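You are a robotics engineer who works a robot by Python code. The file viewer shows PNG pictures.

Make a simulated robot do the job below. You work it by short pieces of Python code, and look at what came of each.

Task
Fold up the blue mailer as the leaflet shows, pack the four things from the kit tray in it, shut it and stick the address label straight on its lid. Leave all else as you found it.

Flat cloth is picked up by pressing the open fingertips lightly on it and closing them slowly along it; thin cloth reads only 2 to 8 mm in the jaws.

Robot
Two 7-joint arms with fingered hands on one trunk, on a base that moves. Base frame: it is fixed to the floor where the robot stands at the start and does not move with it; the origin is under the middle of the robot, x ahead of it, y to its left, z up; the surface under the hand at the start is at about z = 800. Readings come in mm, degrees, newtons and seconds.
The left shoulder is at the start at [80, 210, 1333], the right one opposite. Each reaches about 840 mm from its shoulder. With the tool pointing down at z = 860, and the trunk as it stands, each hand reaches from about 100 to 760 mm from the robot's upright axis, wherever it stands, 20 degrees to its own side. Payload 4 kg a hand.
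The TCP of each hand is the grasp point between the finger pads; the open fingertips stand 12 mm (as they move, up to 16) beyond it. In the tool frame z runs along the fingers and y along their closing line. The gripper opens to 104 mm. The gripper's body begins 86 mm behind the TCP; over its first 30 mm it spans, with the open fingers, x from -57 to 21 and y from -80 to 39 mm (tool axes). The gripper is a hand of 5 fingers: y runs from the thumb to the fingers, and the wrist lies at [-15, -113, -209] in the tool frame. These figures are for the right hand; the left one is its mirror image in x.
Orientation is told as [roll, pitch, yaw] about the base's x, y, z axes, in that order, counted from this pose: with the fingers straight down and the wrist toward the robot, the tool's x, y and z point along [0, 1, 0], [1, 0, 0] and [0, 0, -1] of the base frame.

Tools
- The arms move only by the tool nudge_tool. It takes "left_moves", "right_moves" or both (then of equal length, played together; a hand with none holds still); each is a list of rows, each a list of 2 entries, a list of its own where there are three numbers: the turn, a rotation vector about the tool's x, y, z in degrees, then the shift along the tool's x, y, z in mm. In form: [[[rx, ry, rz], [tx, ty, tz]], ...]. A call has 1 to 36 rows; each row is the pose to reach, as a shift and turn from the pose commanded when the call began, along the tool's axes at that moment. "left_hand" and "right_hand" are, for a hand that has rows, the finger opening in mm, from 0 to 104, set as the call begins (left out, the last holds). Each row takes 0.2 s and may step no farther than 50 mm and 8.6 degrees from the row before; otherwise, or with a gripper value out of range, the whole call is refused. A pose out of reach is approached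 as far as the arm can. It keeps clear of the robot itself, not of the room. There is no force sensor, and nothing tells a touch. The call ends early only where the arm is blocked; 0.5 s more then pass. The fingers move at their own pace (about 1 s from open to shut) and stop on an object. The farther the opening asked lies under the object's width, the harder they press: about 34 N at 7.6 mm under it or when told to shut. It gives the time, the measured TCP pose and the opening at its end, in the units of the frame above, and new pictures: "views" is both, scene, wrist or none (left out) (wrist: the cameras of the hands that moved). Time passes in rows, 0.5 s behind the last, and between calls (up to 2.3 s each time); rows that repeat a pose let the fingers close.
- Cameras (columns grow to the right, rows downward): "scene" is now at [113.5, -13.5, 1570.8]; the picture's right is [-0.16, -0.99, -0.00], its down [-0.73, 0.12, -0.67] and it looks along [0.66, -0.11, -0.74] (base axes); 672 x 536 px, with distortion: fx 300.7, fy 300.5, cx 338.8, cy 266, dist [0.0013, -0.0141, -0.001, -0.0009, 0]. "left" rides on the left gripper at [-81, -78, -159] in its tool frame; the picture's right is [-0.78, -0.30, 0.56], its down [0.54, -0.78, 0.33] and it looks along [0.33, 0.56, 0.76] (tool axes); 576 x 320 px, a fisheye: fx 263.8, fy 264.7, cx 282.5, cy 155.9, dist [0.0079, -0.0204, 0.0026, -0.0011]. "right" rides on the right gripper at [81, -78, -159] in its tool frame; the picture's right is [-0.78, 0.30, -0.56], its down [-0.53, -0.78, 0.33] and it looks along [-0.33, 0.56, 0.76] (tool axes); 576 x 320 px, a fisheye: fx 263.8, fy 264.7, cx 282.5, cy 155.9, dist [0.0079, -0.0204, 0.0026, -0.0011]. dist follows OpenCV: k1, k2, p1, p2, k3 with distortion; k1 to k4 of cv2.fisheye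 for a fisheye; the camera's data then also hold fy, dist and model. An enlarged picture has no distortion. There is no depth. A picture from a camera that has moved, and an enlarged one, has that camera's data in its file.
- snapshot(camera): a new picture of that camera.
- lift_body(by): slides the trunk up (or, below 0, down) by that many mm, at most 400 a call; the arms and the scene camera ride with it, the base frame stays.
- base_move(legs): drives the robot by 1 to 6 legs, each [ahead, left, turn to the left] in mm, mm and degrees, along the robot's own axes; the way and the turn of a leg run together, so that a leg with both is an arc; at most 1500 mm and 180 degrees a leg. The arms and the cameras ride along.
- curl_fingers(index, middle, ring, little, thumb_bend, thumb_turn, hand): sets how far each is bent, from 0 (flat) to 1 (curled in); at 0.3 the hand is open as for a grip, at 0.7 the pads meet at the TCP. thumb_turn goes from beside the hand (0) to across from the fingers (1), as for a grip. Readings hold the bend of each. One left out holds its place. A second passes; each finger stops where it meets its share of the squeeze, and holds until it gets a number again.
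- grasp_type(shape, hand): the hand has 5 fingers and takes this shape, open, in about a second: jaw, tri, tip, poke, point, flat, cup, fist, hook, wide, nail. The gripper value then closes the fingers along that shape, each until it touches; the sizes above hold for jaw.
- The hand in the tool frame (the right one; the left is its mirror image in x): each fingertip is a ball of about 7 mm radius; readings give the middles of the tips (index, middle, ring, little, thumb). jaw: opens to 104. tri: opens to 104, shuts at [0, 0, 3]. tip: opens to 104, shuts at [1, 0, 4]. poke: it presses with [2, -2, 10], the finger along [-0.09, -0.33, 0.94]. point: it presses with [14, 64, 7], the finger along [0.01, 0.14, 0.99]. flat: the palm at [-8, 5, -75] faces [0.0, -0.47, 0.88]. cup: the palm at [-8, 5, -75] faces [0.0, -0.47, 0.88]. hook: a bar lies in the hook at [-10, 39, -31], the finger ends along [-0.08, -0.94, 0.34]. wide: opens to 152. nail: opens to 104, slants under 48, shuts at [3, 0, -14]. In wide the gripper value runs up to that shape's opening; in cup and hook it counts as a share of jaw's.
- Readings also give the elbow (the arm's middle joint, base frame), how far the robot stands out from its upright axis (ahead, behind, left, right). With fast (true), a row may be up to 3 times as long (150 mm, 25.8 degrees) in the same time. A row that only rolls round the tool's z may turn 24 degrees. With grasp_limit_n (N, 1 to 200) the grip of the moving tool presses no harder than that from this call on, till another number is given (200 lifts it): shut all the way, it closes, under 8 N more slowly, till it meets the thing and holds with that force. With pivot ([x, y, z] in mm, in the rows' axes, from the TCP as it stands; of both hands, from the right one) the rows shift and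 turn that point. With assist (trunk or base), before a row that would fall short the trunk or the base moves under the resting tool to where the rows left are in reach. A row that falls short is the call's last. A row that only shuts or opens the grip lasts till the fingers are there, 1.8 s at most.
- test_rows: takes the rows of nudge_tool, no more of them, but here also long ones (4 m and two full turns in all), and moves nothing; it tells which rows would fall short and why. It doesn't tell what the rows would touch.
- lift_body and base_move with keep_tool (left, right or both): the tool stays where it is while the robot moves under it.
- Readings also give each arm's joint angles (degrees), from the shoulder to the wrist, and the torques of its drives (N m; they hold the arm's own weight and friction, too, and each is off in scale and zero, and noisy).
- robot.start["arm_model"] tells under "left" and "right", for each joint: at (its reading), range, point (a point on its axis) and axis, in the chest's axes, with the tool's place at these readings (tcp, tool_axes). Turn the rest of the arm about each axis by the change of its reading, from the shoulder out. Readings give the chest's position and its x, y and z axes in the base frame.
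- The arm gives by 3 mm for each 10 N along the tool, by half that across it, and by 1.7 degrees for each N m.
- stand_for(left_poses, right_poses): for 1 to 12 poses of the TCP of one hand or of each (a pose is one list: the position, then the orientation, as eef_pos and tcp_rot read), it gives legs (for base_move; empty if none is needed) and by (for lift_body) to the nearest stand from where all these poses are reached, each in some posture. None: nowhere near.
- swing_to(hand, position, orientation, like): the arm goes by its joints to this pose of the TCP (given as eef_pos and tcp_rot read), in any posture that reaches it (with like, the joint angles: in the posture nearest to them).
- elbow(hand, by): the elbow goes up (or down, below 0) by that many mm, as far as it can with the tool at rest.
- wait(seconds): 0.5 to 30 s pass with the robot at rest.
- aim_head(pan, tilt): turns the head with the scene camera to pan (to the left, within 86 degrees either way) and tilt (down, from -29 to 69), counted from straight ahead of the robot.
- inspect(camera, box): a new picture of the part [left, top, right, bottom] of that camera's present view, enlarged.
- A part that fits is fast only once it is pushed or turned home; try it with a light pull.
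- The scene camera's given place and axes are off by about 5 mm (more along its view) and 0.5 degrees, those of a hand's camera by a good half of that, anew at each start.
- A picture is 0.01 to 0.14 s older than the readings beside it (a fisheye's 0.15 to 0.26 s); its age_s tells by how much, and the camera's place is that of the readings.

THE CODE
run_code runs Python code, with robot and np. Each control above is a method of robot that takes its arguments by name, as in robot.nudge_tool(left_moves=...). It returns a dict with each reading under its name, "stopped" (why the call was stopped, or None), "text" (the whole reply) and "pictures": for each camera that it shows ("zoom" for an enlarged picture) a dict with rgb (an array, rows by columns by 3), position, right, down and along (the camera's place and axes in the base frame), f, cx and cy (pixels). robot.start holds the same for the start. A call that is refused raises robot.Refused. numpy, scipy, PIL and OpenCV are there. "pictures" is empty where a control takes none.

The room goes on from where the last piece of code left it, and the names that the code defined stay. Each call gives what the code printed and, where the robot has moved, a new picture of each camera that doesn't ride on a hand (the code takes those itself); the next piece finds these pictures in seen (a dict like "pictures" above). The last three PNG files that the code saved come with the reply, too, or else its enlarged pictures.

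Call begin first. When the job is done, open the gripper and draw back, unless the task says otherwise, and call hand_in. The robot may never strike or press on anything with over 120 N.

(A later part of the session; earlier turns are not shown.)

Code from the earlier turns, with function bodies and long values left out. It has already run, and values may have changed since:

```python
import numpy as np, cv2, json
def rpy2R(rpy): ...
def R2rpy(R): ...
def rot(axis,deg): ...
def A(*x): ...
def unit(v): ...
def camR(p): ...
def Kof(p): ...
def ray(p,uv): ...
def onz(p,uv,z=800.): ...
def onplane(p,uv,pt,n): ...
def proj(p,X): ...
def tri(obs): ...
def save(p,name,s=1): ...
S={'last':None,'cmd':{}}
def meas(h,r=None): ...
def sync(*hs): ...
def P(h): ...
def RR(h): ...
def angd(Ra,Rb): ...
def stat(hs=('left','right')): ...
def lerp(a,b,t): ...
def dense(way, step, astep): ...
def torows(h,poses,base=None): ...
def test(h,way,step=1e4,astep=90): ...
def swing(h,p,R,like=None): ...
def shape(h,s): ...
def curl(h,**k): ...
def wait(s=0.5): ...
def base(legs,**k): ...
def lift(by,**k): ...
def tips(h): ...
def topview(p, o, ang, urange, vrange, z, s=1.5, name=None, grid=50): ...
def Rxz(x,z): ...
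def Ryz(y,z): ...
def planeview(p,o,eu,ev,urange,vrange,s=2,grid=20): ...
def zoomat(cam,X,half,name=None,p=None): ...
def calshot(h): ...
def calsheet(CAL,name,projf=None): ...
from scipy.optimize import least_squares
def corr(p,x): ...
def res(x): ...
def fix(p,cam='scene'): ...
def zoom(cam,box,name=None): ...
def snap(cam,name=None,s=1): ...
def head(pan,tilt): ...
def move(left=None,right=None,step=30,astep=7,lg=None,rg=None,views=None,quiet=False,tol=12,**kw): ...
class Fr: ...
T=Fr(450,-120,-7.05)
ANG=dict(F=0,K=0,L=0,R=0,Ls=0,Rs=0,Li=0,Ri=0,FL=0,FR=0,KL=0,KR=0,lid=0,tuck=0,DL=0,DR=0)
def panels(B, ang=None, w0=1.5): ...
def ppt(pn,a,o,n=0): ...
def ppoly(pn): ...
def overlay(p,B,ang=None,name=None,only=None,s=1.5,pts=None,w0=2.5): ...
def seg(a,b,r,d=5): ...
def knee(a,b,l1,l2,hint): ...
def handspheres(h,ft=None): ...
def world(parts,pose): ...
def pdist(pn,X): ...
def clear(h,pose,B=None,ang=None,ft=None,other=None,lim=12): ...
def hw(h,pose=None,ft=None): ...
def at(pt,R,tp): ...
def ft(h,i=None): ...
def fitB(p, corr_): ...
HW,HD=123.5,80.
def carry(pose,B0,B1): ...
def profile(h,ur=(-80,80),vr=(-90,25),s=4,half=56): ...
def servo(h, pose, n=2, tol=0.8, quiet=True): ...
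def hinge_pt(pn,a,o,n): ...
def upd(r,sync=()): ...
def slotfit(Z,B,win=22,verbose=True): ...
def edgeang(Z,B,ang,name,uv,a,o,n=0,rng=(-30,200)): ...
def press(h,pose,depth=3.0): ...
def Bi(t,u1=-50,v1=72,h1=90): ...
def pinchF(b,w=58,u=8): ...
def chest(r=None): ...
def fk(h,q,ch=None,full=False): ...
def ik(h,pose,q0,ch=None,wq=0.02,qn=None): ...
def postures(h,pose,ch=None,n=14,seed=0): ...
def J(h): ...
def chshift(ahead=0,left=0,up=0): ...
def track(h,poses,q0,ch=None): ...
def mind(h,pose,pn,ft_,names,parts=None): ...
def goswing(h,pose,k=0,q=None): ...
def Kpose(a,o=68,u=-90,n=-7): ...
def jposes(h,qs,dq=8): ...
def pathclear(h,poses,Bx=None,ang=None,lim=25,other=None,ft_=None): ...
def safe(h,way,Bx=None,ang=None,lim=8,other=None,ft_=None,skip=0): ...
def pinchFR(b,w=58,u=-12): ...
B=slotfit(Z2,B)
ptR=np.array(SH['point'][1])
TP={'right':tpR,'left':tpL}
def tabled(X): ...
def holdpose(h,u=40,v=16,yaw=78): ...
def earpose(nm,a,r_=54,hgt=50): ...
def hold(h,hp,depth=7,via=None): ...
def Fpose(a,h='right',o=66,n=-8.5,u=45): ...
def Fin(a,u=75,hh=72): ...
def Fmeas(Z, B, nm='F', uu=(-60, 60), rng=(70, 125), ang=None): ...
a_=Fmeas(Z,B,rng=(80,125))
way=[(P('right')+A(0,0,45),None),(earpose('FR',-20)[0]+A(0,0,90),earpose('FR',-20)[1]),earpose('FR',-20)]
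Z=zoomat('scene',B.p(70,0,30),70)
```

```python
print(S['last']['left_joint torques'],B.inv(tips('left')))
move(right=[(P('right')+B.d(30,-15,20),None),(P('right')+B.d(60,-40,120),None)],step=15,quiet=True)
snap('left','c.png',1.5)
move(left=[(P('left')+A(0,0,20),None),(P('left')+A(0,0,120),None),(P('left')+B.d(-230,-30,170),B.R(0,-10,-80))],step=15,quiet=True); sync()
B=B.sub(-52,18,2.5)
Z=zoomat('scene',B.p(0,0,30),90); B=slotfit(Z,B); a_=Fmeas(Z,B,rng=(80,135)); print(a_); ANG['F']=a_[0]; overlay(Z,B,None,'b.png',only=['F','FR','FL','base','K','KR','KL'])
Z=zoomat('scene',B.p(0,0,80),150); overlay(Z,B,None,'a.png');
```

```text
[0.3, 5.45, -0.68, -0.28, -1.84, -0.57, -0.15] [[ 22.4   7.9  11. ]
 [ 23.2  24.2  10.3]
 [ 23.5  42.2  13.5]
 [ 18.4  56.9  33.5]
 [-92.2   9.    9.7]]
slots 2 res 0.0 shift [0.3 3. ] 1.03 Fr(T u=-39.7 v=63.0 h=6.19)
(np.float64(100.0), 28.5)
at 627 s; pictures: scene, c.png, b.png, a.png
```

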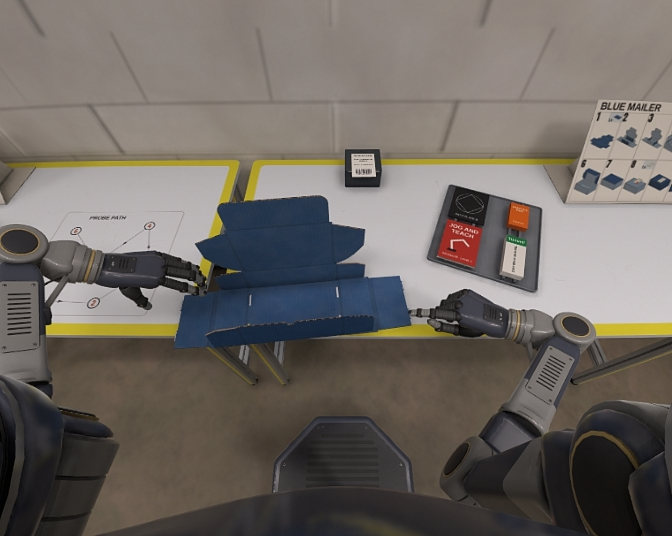

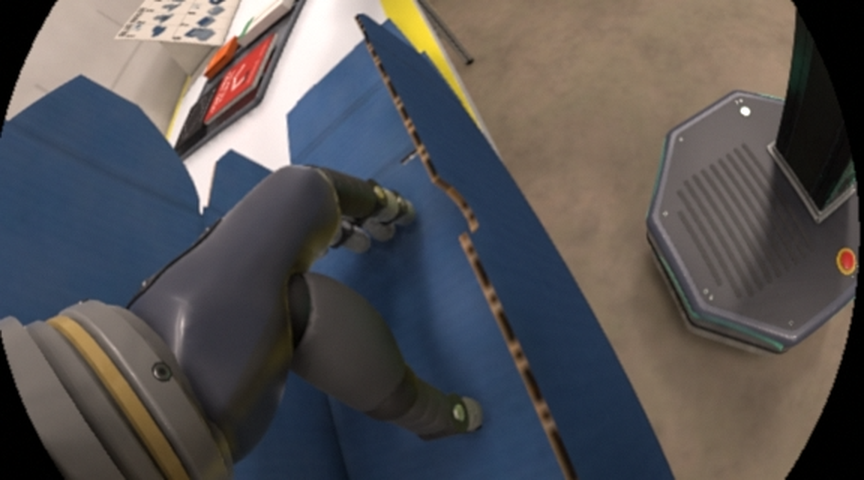

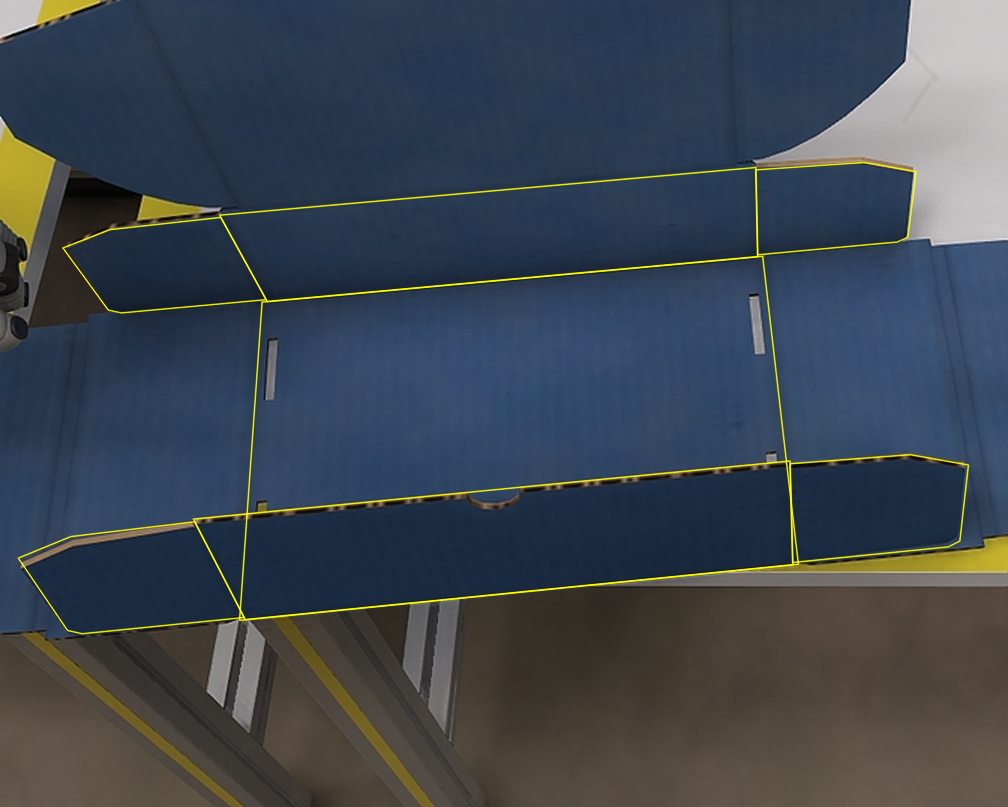

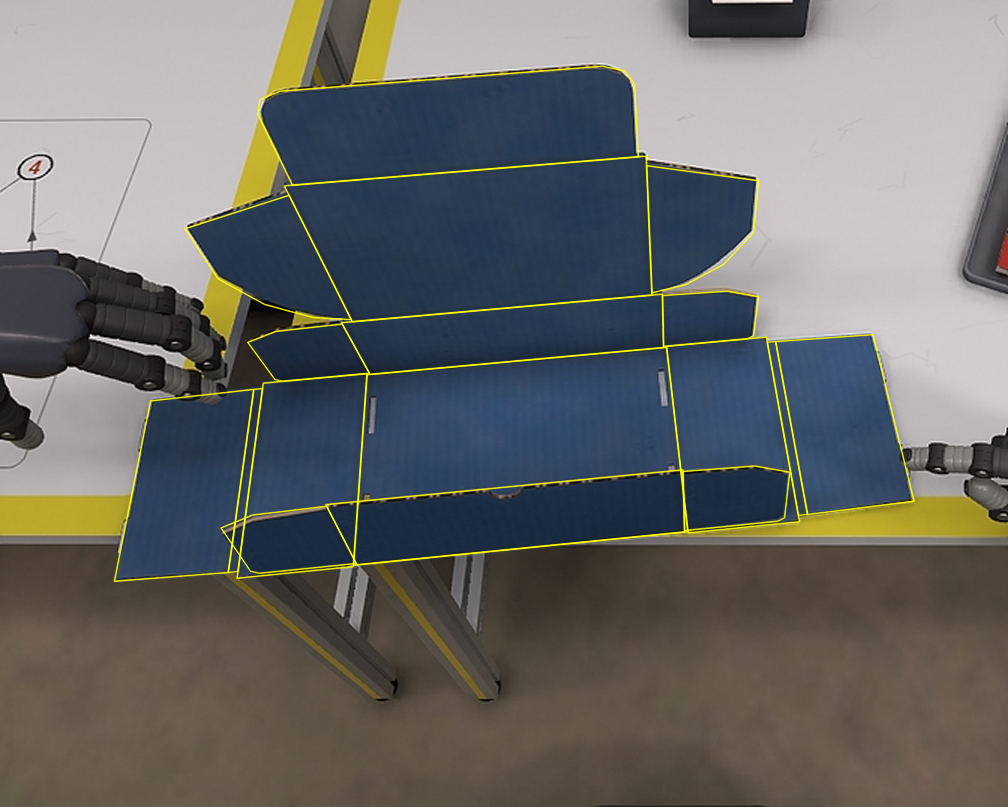

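```python
def pinch(b,u,w=62,a=88): return (b.p(u,-HD-1.5-(w-5)/np.tan(np.radians(a)),w),b.R(0,0,0))
pp=pinch(B,65,a=97)
way=[(pp[0]+B.d(-150,-30,110),B.R(0,0,-30)),(pp[0]+A(0,0,70),pp[1])]
safe('left',way,B,lim=5,other=hw('right')); move(left=way,lg=50); servo('left',(pp[0]+A(0,0,45),pp[1]))
move(left=pp,step=15); servo('left',pp,quiet=False)
r=move(left=[None]*4,lg=0,grasp_limit_n=25); print(ft('left'))
Z=zoomat('scene',B.p(0,0,30),90); B=slotfit(Z,B); a_=Fmeas(Z,B,rng=(80,135)); print(a_); overlay(Z,B,{'F':a_[0]},'b.png',only=['F','FR','FL','base','K','KR','KL']);
```

```text
left pos [ 441.  -153.3  932.2] rpy [ 0.1 -0.1 -0.9] err [-0.9 -1.1  0.2] 0.1 grip 49.0 J [60, 12, -110, 117, -20, -91, 54] elb [199, 104, 1009]
t 633.7 stopped None
left pos [ 444.1 -153.   861.3] rpy [ 0.2  0.1 -0.9] err [ 2.2 -0.8 -0.7] 0.2 grip 49.0 J [65, 18, -122, 106, -18, -80, 66] elb [215, 138, 1021]
t 636.7 stopped None
servo err [ 0.5  0.2 -0.9]
left pos [ 442.3 -152.1  861. ] rpy [-0.2  0.  -0.9] err [-0.1 -0.1 -0.1] 0.1 grip 0.3 J [66, 19, -123, 107, -18, -80, 67] elb [215, 142, 1023]
t 640.7 stopped None
[[ -5.6   5.4   4.8]
 [ 10.6   4.2   3.6]
 [ 27.1   2.6  -0.5]
 [ 42.8   3.1 -13.1]
 [ -1.1  -7.5   3.3]]
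slots 2 res 0.0 shift [-7.2 -4.4] 6.0 Fr(T u=-46.4 v=57.8 h=12.19)
(np.float64(92.25), 31.4)
at 641 s; pictures: scene, b.png
```

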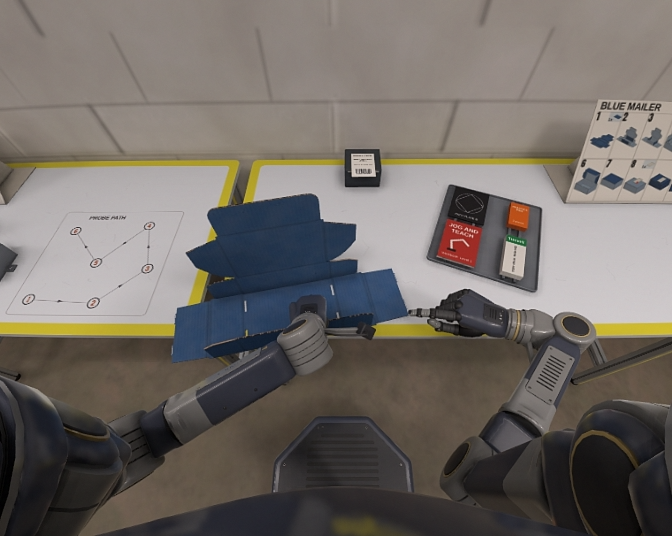

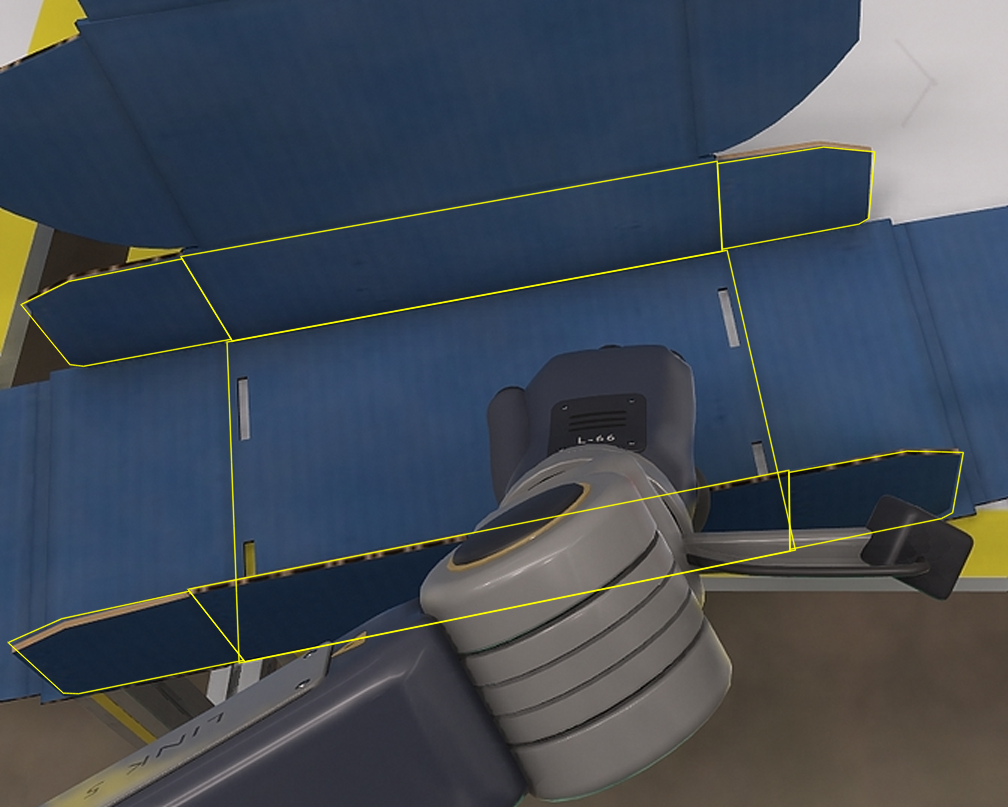

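```python
move(right=(P('right')+T.d(70,0,20),None),quiet=True)
g=S['cmd']['left']; Bt=T.sub(-5,100,0)
move(left=[carry(g,B,Bt)],step=10,astep=2); B=Bt
Z=zoomat('scene',B.p(0,0,30),90); B=slotfit(Z,B); a_=Fmeas(Z,B,rng=(80,135)); print(a_)
move(left=(P('left')-A(0,0,4),None),step=4); print(S['last']['left_joint torques'])
move(left=(P('left')+B.d(0,-4,0),None),step=4)
Z=zoomat('scene',B.p(0,0,30),90); B=slotfit(Z,B); a_=Fmeas(Z,B,rng=(80,135)); print(a_); ANG['F']=a_[0]; overlay(Z,B,None,'b.png',only=['F','FR','FL','base','K','KR','KL']);
def earpose(nm,a,r_=58,hgt=28,n=-8.5):
    h='right' if nm[1]=='R' else 'left'; sg=1 if h=='right' else -1
    pn=panels(B,{nm:a})[nm]; pt=ppt(pn,hgt,r_,n)
    if nm[0]=='F': yaw=np.interp(a,[0,90,140],[30,80,95]); pit=-32
    else: yaw=np.interp(a,[0,45,90,140],[92,84,74,66]); pit=-30
    return at(pt,B.R(0,pit,sg*yaw),TP[h])
for a in (-15,0,20,45,70,90,115,135): print(a,clear('right',earpose('FR',a),B,{'FR':max(a,0)},ptR,other=hw('left'),lim=12),'|',clear('left',meas('left'),B,{'FR':max(a,0)},lim=20).count('FR'))
```

```text
left pos [ 464.5 -182.8  863.8] rpy [  0.    0.2 -13. ] err [-1.3 -1.   2.7] 0.3 grip 0.3 J [57, 16, -108, 102, -13, -72, 50] elb [217, 117, 1015]
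t 644.8 stopped None
slots 2 res 0.1 shift [-2.9 -8.4] 3.87 Fr(T u=-7.9 v=91.6 h=3.87)
(np.float64(80.0), 30.2)
left pos [ 465.  -182.1  861. ] rpy [  0.   -0.2 -13. ] err [-0.8 -0.3  3.9] 0.3 grip 0.3 J [58, 16, -109, 102, -13, -72, 51] elb [217, 118, 1018]
t 645.4 stopped None
[-0.13, 2.45, 0.27, 3.4, -0.15, 0.1, -0.05]
left pos [ 463.4 -182.9  861.5] rpy [  0.1  -0.3 -12.9] err [ 1.6 -1.4  4.4] 0.4 grip 0.3 J [58, 16, -110, 102, -13, -72, 52] elb [217, 122, 1020]
t 646.1 stopped None
slots 2 res 0.0 shift [-0.7  0. ] -0.08 Fr(T u=-8.6 v=91.5 h=3.78)
(np.float64(92.75), 28.9)
-15  | 0
0 index/FR:-0 | 0
20 index/FR:-0 | 0
45 index/FR:-0 | 0
70 index/FR:-0 | 0
90 index/FR:-0 | 0
115 index/FR:-0 | 0
135 index/FR:-0 | 1
at 646 s; pictures: scene, b.png
```

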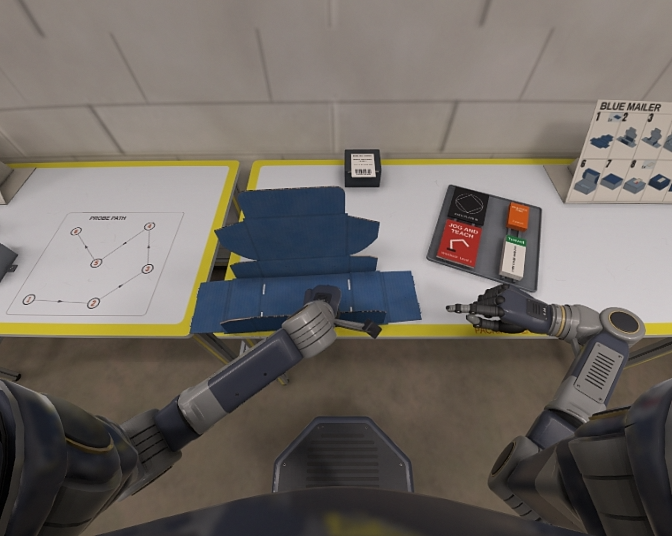

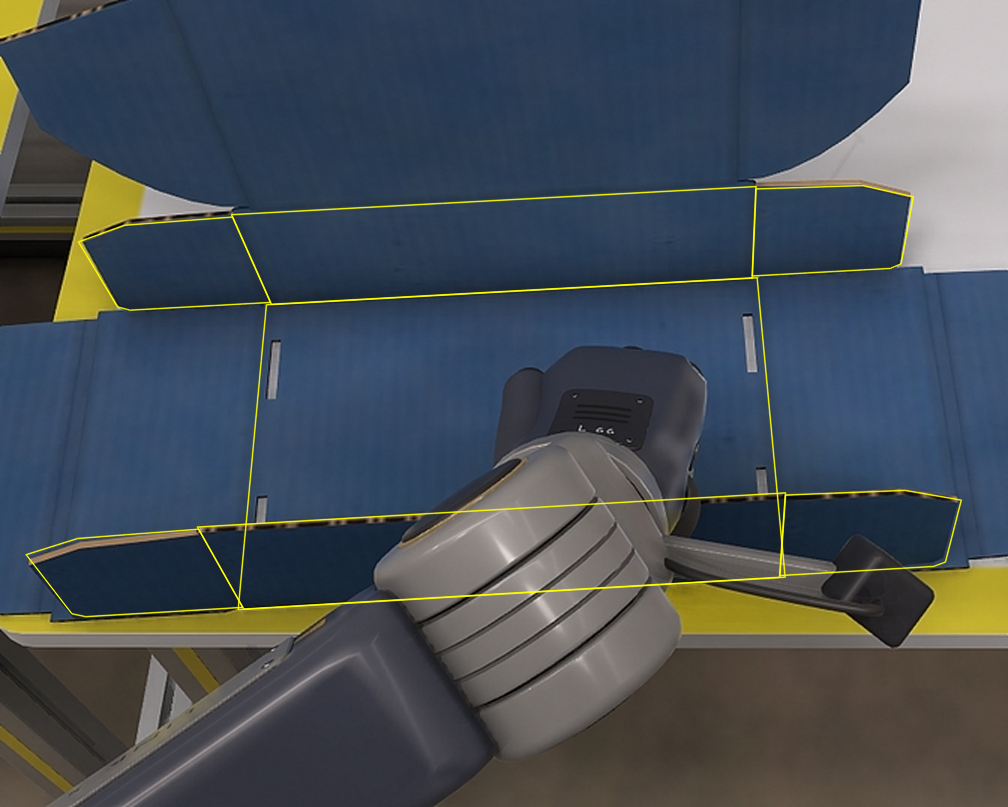

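```python
move(left=[(P('left')-A(0,0,3),None),(P('left')+B.d(0,-6,-3),None)],step=3); print(S['last']['left_joint torques'])
Z=zoomat('scene',B.p(0,0,30),90); B=slotfit(Z,B); a_=Fmeas(Z,B,rng=(83,135)); print(a_); ANG['F']=a_[0]
way=[(earpose('FR',-22)[0]+B.d(30,-10,90),earpose('FR',-22)[1]),earpose('FR',-22)]
safe('right',way,B,other=hw('left'),lim=4); move(right=way,step=25,quiet=True); servo('right',earpose('FR',-12)); print(S['last']['right_joint torques'])
for a in (10,25,45):
    r=move(right=[earpose('FR',a)],step=6,quiet=True); print(a,meas('right')[0]-P('right'),ft('right',0),r['right_joint torques'])
Z=zoomat('scene',B.p(70,0,30),80); overlay(Z,B,{'FR':45},'a.png',only=['F','FR','base']); snap('left','b.png',1.5);
```

```text
left pos [ 455.8 -180.6  860.4] rpy [ -0.1  -0.6 -12.8] err [-0.1  0.6  6.3] 0.6 grip 0.3 J [59, 17, -113, 103, -14, -72, 54] elb [219, 126, 1018]
t 647.2 stopped None
[-0.85, 1.16, -1.14, 1.59, 0.75, -0.53, -0.2]
slots 2 res 0.1 shift [-0.1  0.1] -0.01 Fr(T u=-8.7 v=91.6 h=3.77)
(np.float64(86.25), 31.1)
[0.03, -3.82, -1.08, 4.41, 0.96, -0.79, 0.06]
10 [-1.3 -0.2 -1.2] [13.5 62.5  0. ] [-0.13, -2.97, -0.94, 4.4, 1.17, -0.6, 0.07]
25 [-2.6  0.1  0.4] [13.9 61.1 -0.4] [0.32, -1.2, -1.26, 4.71, 1.28, -0.46, 0.12]
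45 [-0.4 -2.2  0.1] [14.6 63.8 -1.1] [0.22, -0.03, 0.32, 5.25, 1.3, -0.4, 0.04]
at 655 s; pictures: scene, a.png, b.png
```

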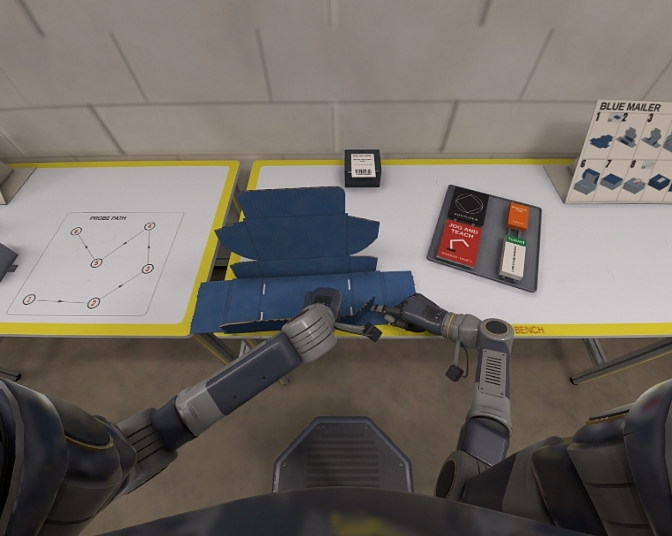

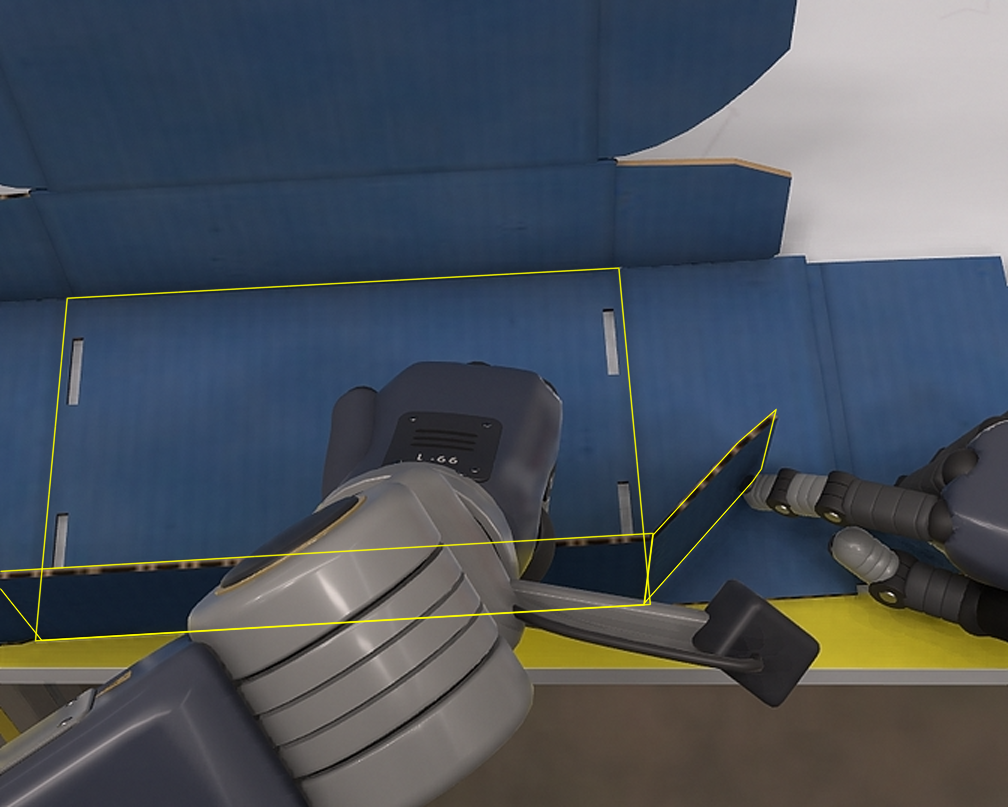

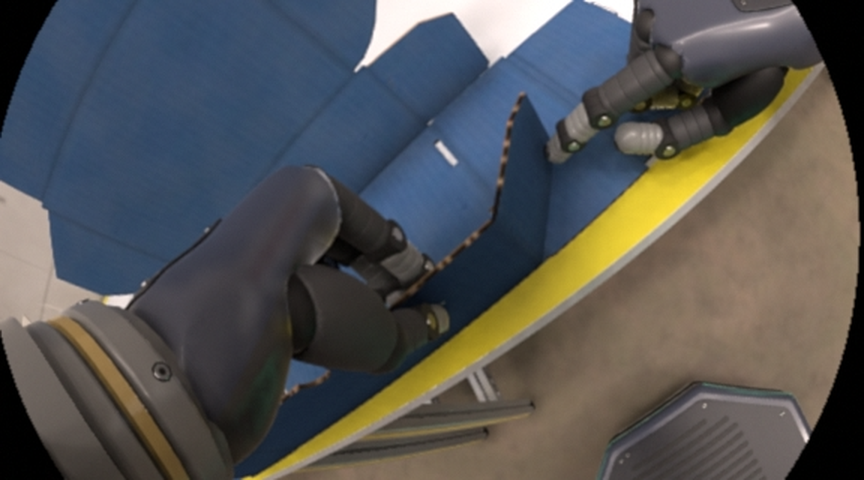

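```python
r=move(right=[earpose('FR',a) for a in (60,75,90,105,118,132)],step=8); print(ft('right',0),r['right_joint torques'])
Z=zoomat('scene',B.p(70,0,30),80); overlay(Z,B,{'FR':132},'a.png',only=['F','FR','base'])
r=move(right=[earpose('FR',a) for a in (118,100,85,68)],step=10); wait(0.5)
Z=zoomat('scene',B.p(70,0,30),80); overlay(Z,B,{'FR':90},'b.png',only=['F','FR','base']);
```

```text
right pos [ 515.5 -262.8  800.7] rpy [  0.1 -32.1  88.9] err [-1.2 -0.5  1.8] 0.4 grip 95.8 J [25, 36, -56, 34, 106, -79, -118] elb [258, -480, 1056]
t 658.9 stopped None
[12.4 63.5 -0.5] [0.11, 8.36, 1.52, 4.32, 0.76, -0.83, 0.09]
right pos [ 492.1 -327.1  799.9] rpy [  0.  -31.9  64. ] err [ 0.7 -2.3  0.9] 0.5 grip 95.8 J [61, 16, -60, 59, 89, -72, -108] elb [135, -453, 1011]
t 661.3 stopped None
at 662 s; pictures: scene, a.png, b.png
```

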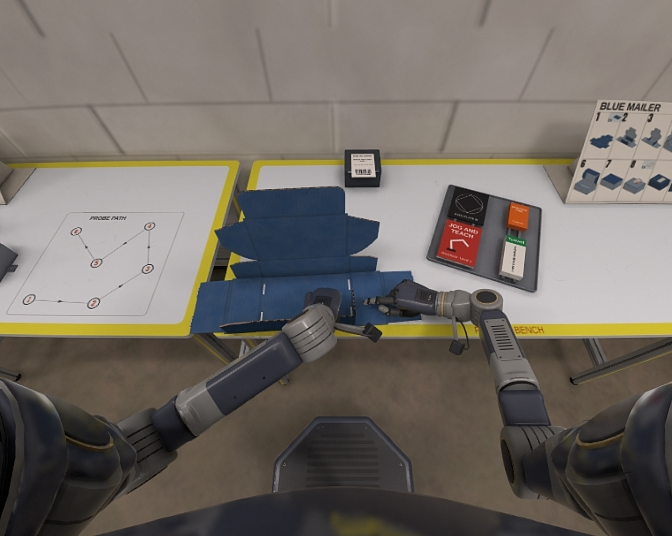

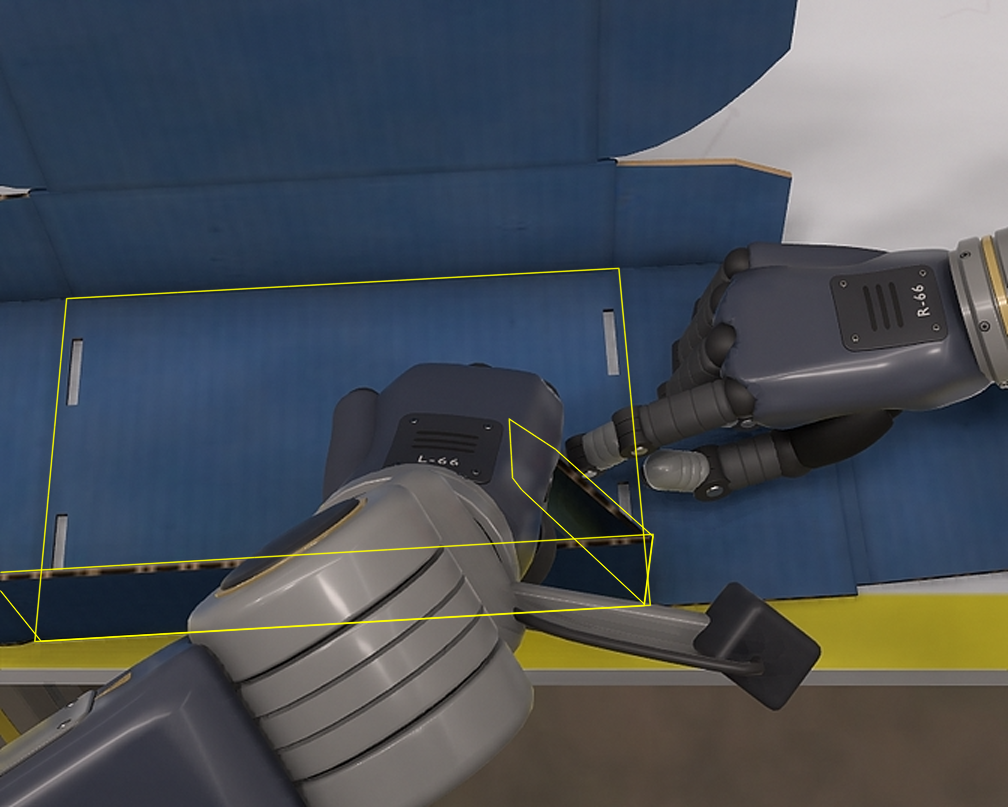

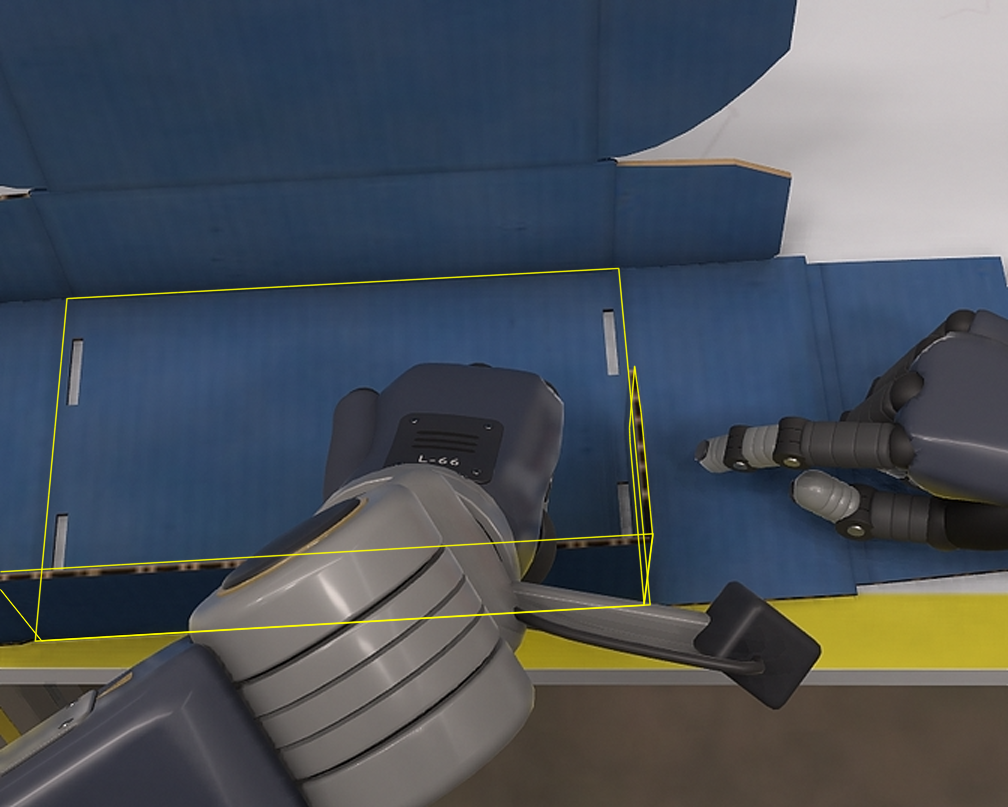

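```python
ANG['FR']=90.5
move(right=[(P('right')+B.d(50,0,30),None),(P('right')+B.d(110,0,70),None)],quiet=True)
move(left=(P('left')+A(0,0,6),None),quiet=True); move(left=[None]*3,lg=45,quiet=True)
move(left=(P('left')+A(0,0,60),None),step=15,quiet=True); sync()
move(left=(B.p(5,-15,125),B.R(0,0,0)),lg=104,quiet=True)
Z=zoomat('scene',B.p(0,0,60),110); B=slotfit(Z,B); print(Fmeas(Z,B,rng=(83,135)))
hp=(B.p(5,-4,14),B.R(0,0,0)); print(clear('left',hp,B,{'KR':135}))
way=[(hp[0]+A(0,0,100),hp[1]),(hp[0]+A(0,0,8),hp[1])]; safe('left',way,B,lim=2,other=hw('right'))
move(left=way,step=15,quiet=True); servo('left',way[-1])
hp=(B.p(5,8,14),B.R(0,0,0)); move(left=(hp[0]+A(0,0,7),hp[1]),step=4); press('left',hp,8)
Z=zoomat('scene',B.p(0,0,80),130); overlay(Z,B,{'K':88},'a.png')
for a in (-15,0,20,45,70,90,115,135): print(a,clear('right',earpose('KR',a),B,{'KR':max(a,0),'K':88},ptR,other=hw('left'),lim=14))
```

```text
slots found 1 [[120.6  34.4]]
(np.float64(86.75), 10.3)
middle/base:-0 index/base:1 thumb/base:1 middle/table:2 ring/base:3 index/table:4 thumb/table:4
left pos [ 547.3 -130.6  822.1] rpy [-0.1 -0.2 -3.1] err [-2.4 -2.5  1.1] 0.3 grip 98.3 J [47, 13, -82, 88, -12, -62, 46] elb [212, 97, 1009]
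t 673.4 stopped None
press left z 12.4 over cmd 6.4 tips [10.4 10.2 12.5 33.3  8.7] [-0.32, 2.7, 0.03, 1.32, 0.23, -0.35, -0.02]
-15 index/KR:12
0 index/KR:-3 wrist/table:14
20 index/KR:-1
45 index/KR:-1
70 index/KR:-1
90 index/KR:-0
115 index/KR:0 index/FR:14
135 index/KR:1 thumb/FR:10 index/FR:14
at 676 s; pictures: scene, a.png
```

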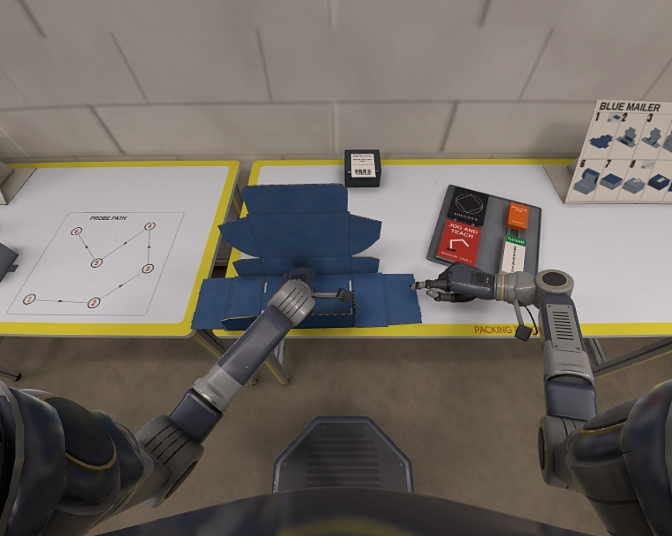

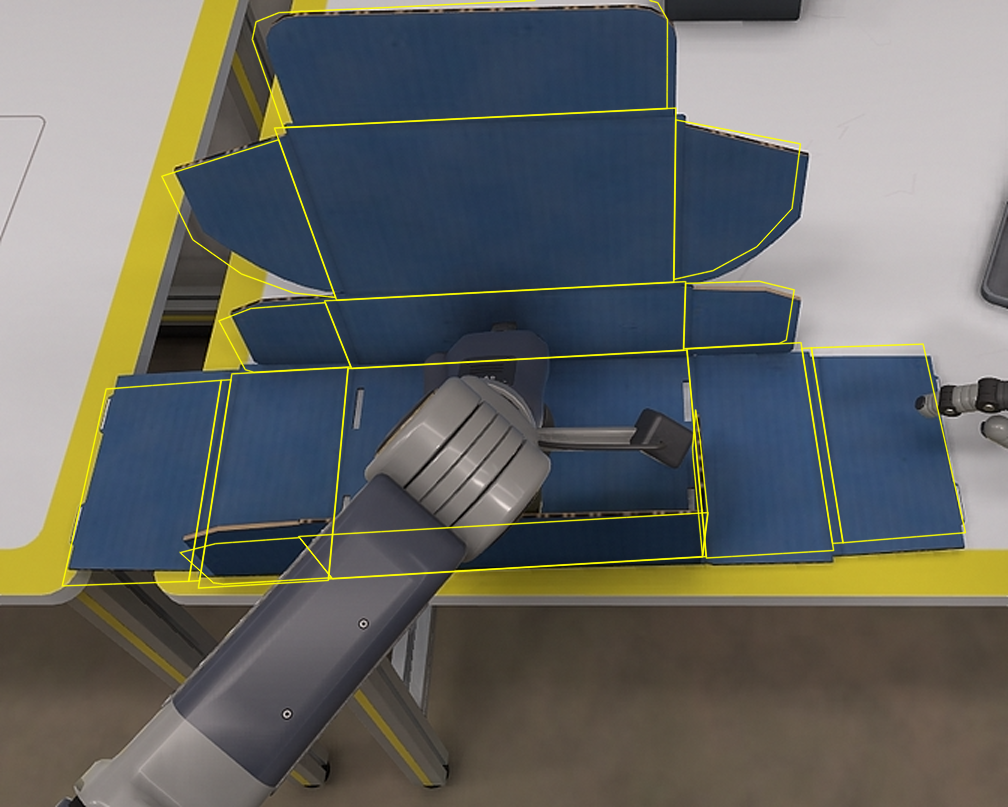

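```python
def fitB(p,corr_,s=1.5,B0=None):
    B0=B0 or B
    def res(x): b=Fr(*x); return np.concatenate([b.inv(onz(p,(np.array(uv)+.5)/s-.5,800+q[2])[0])[:2]-q[:2] for q,uv in corr_])
    so=least_squares(res,[B0.o[0],B0.o[1],B0.h]); b=Fr(*so.x); print('fit res',res(so.x),b); return b
B=fitB(Z,[((-295,74,3),(118,375)),((-295,-74,3),(70,567)),((295,74,3),(931,357)),((295,-74,3),(963,546))])
overlay(Z,B,{'K':88,'lid':-1,'F':88},'b.png'); print(B.inv(tips('left')))
ANG.update(K=88.5,lid=-1,F=88)
way=[(earpose('KR',-22)[0]+B.d(75,0,50),earpose('KR',-22)[1]),(earpose('KR',-22)[0]+B.d(50,0,10),earpose('KR',-22)[1]),earpose('KR',-22)]
safe('right',way,B,other=hw('left'),lim=4); print(test('right',way+[earpose('KR',a) for a in (0,45,90,135)]))
```

```text
fit res [-0.  -0.8  1.5  0.8  0.1 -1.1 -1.6  1.1] Fr(T u=-6.2 v=92.0 h=1.60)
[[ 10.   66.4  10.4]
 [ -6.8  64.   10.2]
 [-23.8  64.3  12.5]
 [-39.3  61.2  33.3]
 [  7.6 -53.5   8.7]]
right hand would fall short: row 1, 2, 3 (row 1: joint 4 at its end (1 is at the shoulder); short by 57.0 mm and 9.0 degrees; the last pose is in reach with the trunk moved by -150.0 mm; with assist the robot looks for a place from which the rows are in reach)
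right fingertips at the last pose, as now bent (base frame): [[635.0, -307.0, 830.0], [653.0, -397.0, 844.0], [668.0, -404.0, 848.0], [680.0, -406.0, 851.0], [628.0, -348.0, 837.0]]
Traceback (most recent call last):
  File "code78", line 10, in <module>
    safe('right',way,B,other=hw('left'),lim=4); print(test('right',way+[earpose('KR',a) for a in (0,45,90,135)]))
    ~~~~^^^^^^^^^^^^^^^^^^^^^^^^^^^^^^^^^^^^^^
  File "code51", line 6, in safe
    if 'every row' not in t: print(t); raise RuntimeError('path not in reach')
                                       ^^^^^^^^^^^^^^^^^^^^^^^^^^^^^^^^^^^^^^^
RuntimeError: path not in reach
at 678 s; pictures: scene, b.png
```

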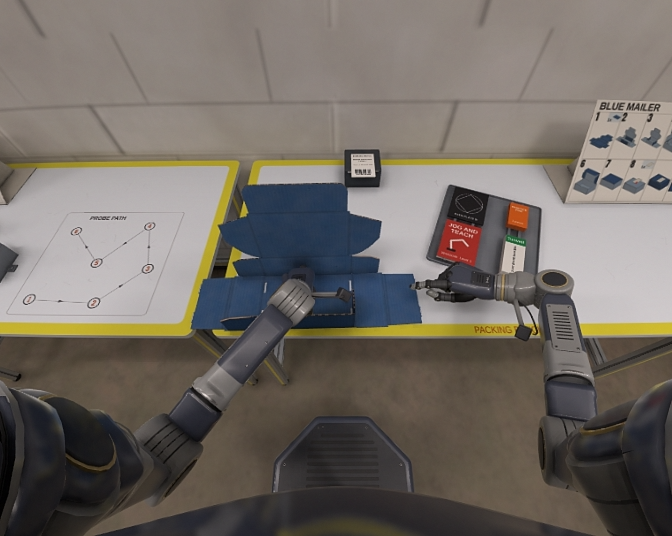

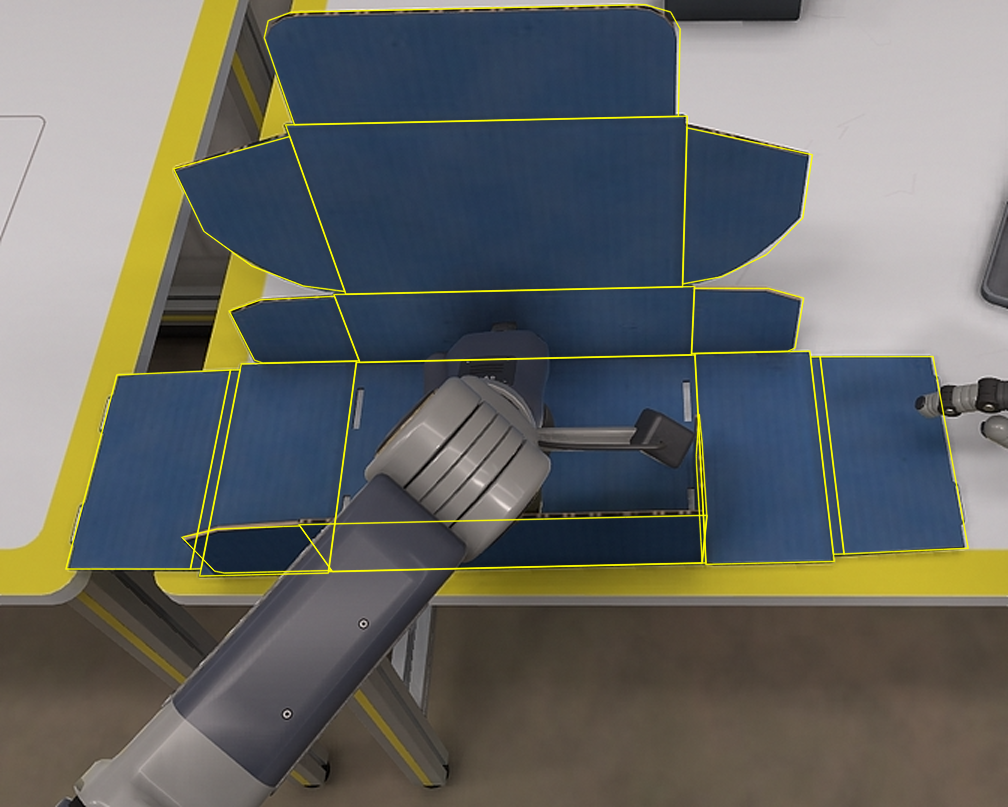

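```python
move(left=[(P('left')+A(0,0,16),None),(B.p(5,-2,40),B.R(0,0,0))],step=8,quiet=True)
move(right=(P('right')+A(0,0,30),None),quiet=True)
base([[80,0,0]],keep_tool='both'); lift(-80,keep_tool='both'); stat()
p=head(0,60)
Z=zoomat('scene',B.p(0,0,80),170); overlay(Z,B,None,'a.png')
print(test('right',way+[earpose('KR',a) for a in (0,45,90,135)]))
```

```text
[151.2, -172.0, -6.8] None
[153.6, -171.2, 1226.1] None
left pos [ 539.1 -132.1  839.9] rpy [-0.3  0.  -5.2] err [0. 0. 0.] 0.0 grip 99.0 J [77, 18, -120, 117, -12, -82, 49] elb [276, 132, 946]
right pos [ 487.5 -433.   899.6] rpy [  0.  -31.8  64.3] err [0. 0. 0.] 0.0 grip 95.8 J [93, 15, -59, 95, 84, -106, -82] elb [180, -452, 933]
t 686.6 stopped None
every row is in reach
right fingertips at the last pose, as now bent (base frame): [[568.0, -216.0, 829.0], [545.0, -305.0, 844.0], [555.0, -317.0, 847.0], [565.0, -324.0, 851.0], [544.0, -249.0, 837.0]]
at 688 s; pictures: scene, a.png
```

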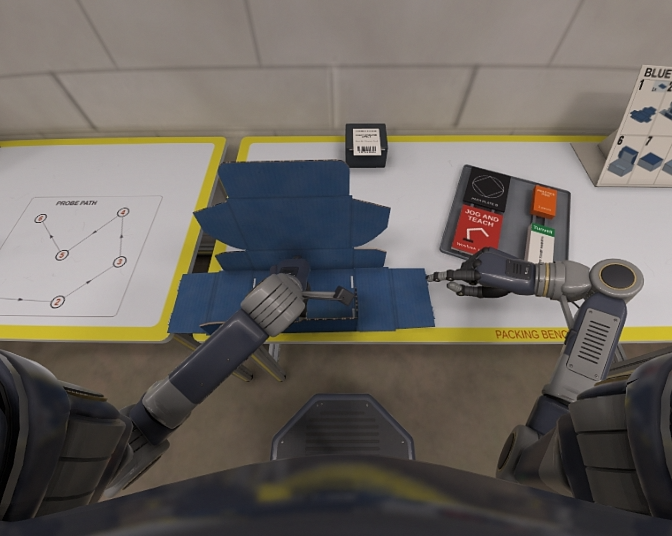

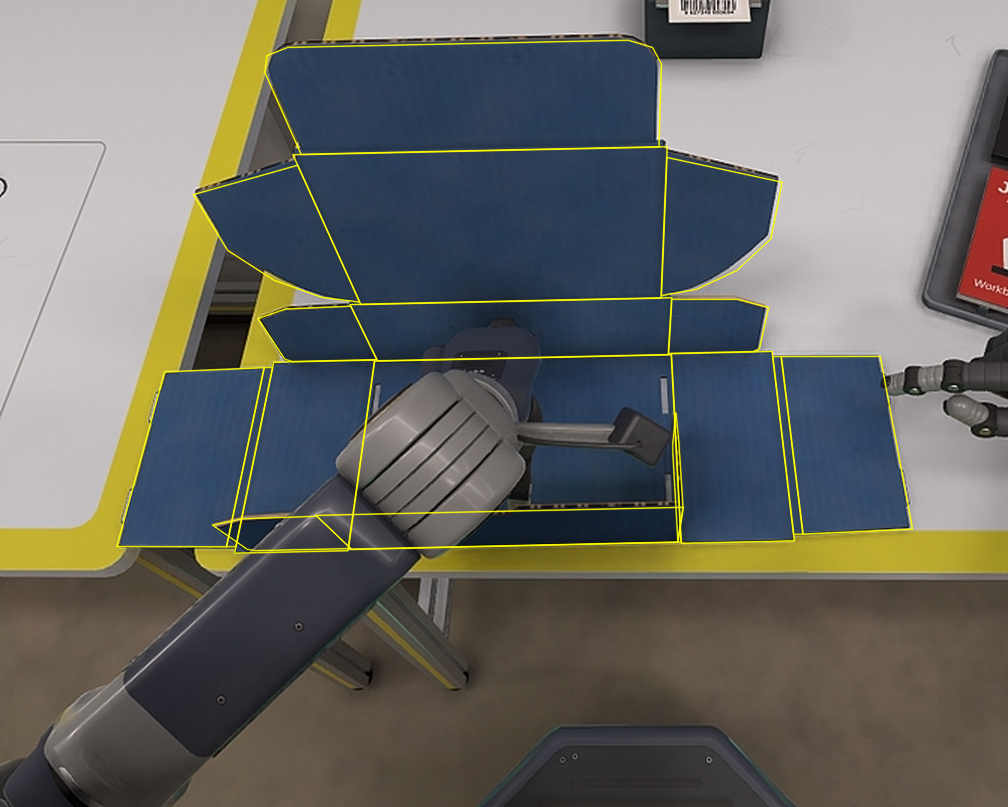

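```python
hp=(B.p(5,7,14),B.R(0,0,0)); move(left=(B.p(5,0,22),hp[1]),step=10,quiet=True); servo('left',(B.p(5,0,22),hp[1])); move(left=(hp[0]+A(0,0,7),hp[1]),step=4,quiet=True); press('left',hp,9); print(B.inv(tips('left'))[:3])
safe('right',way,B,other=hw('left'),lim=4); move(right=way,step=20); servo('right',earpose('KR',-14)); print(S['last']['right_joint torques'])
for a in (10,25,45):
    r=move(right=[earpose('KR',a)],step=6,quiet=True); print(a,meas('right')[0]-P('right'),ft('right',0),r['right_joint torques'])
Z=zoomat('scene',B.p(70,30,50),100); overlay(Z,B,{'KR':45},'a.png',only=['F','FR','base','K','KR','lid','DR']); snap('left','b.png',1.5);
```

```text
press left z 13.2 over cmd 8.2 tips [11.4 11.8 13.4 34.2 10.9] [0.46, 3.01, -0.54, 0.39, 0.58, -0.59, -0.02]
[[ 10.7  67.3  11.4]
 [ -6.6  67.   11.8]
 [-23.1  66.3  13.4]]
right pos [ 643.6 -362.3  796.1] rpy [  0.1 -30.3  86.3] err [-2.2 -1.  -0.8] 0.4 grip 95.8 J [31, 46, -54, 33, 104, -88, -111] elb [362, -531, 1004]
t 697.2 stopped None
[0.3, 11.02, 2.64, 4.52, 1.06, -0.43, 0.1]
10 [ 1.4 -0.3  1. ] [14.3 63.1 -0.3] [-0.18, 10.33, 2.56, 4.25, 0.98, -0.52, 0.01]
25 [ 3.8  0.2 -0.3] [12.4 62.9 -0.3] [0.01, 7.96, 2.41, 5.0, 1.08, -0.79, 0.08]
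45 [ 1.4 -0.5 -0.1] [15.  63.2 -0.1] [-0.01, 6.34, 2.02, 5.24, 1.07, -0.58, 0.08]
at 706 s; pictures: scene, a.png, b.png
```

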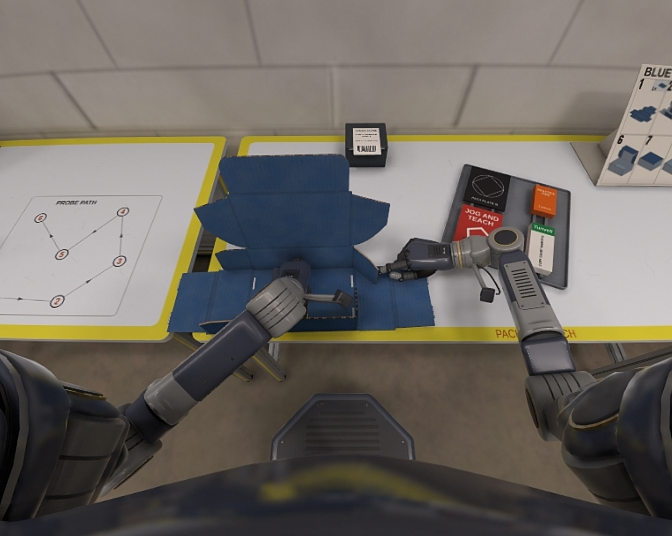

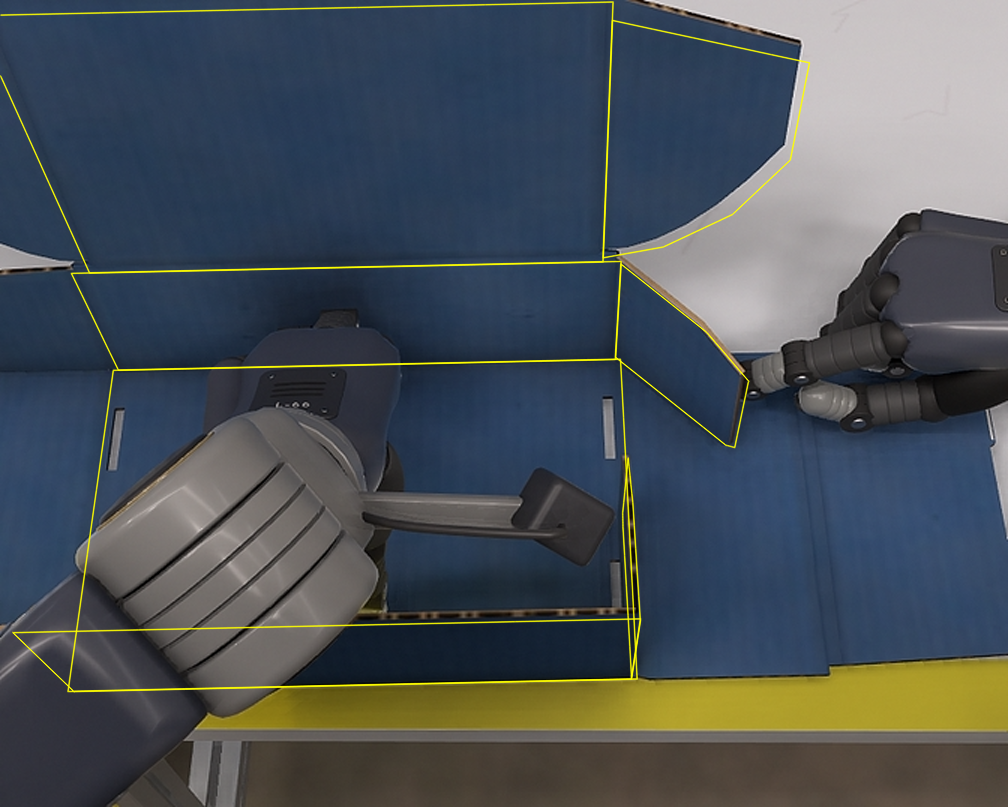

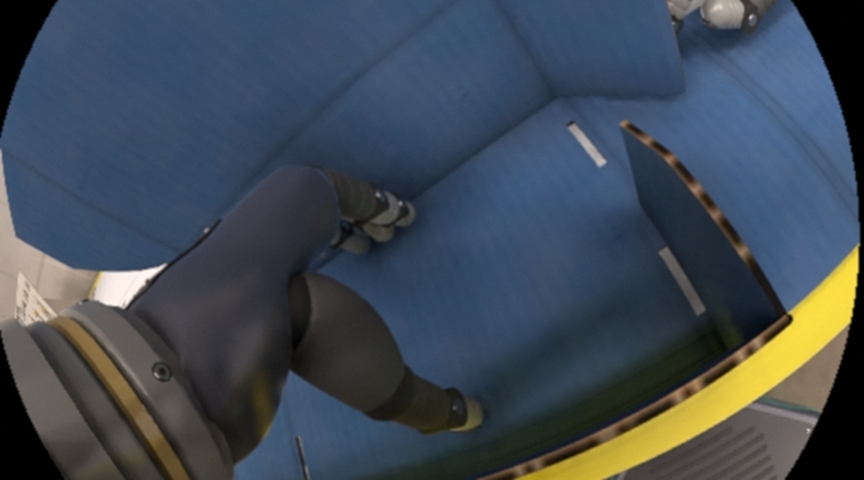

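```python
ANG['K']=87.5
r=move(right=[earpose('KR',a) for a in (60,75,90,105,118,133)],step=8); print(ft('right',0),r['right_joint torques'])
Z=zoomat('scene',B.p(70,0,30),100); overlay(Z,B,{'KR':134},'a.png',only=['F','FR','base','KR'])
r=move(right=[earpose('KR',a) for a in (118,100,85,68)],step=10); wait(0.5)
Z=zoomat('scene',B.p(70,0,30),100); overlay(Z,B,{'KR':90},'b.png',only=['F','FR','base','KR']); snap('left','c.png',1.5);
```

```text
right pos [ 553.9 -269.1  800.7] rpy [  0.3 -30.1  61.6] err [1.  0.5 1. ] 0.3 grip 0.0 J [74, -4, -62, 88, 64, -79, -90] elb [184, -360, 925]
t 711.6 stopped None
[13.6 62.  -0.2] [-0.04, -0.89, 0.08, 5.64, 1.2, -0.1, 0.02]
right pos [ 557.5 -334.8  799.7] rpy [  0.5 -30.1  73. ] err [ 1.7 -1.  -0.1] 0.5 grip 95.8 J [65, 19, -64, 75, 85, -83, -93] elb [218, -480, 936]
t 715.5 stopped None
at 719 s; pictures: scene, a.png, b.png, c.png
```

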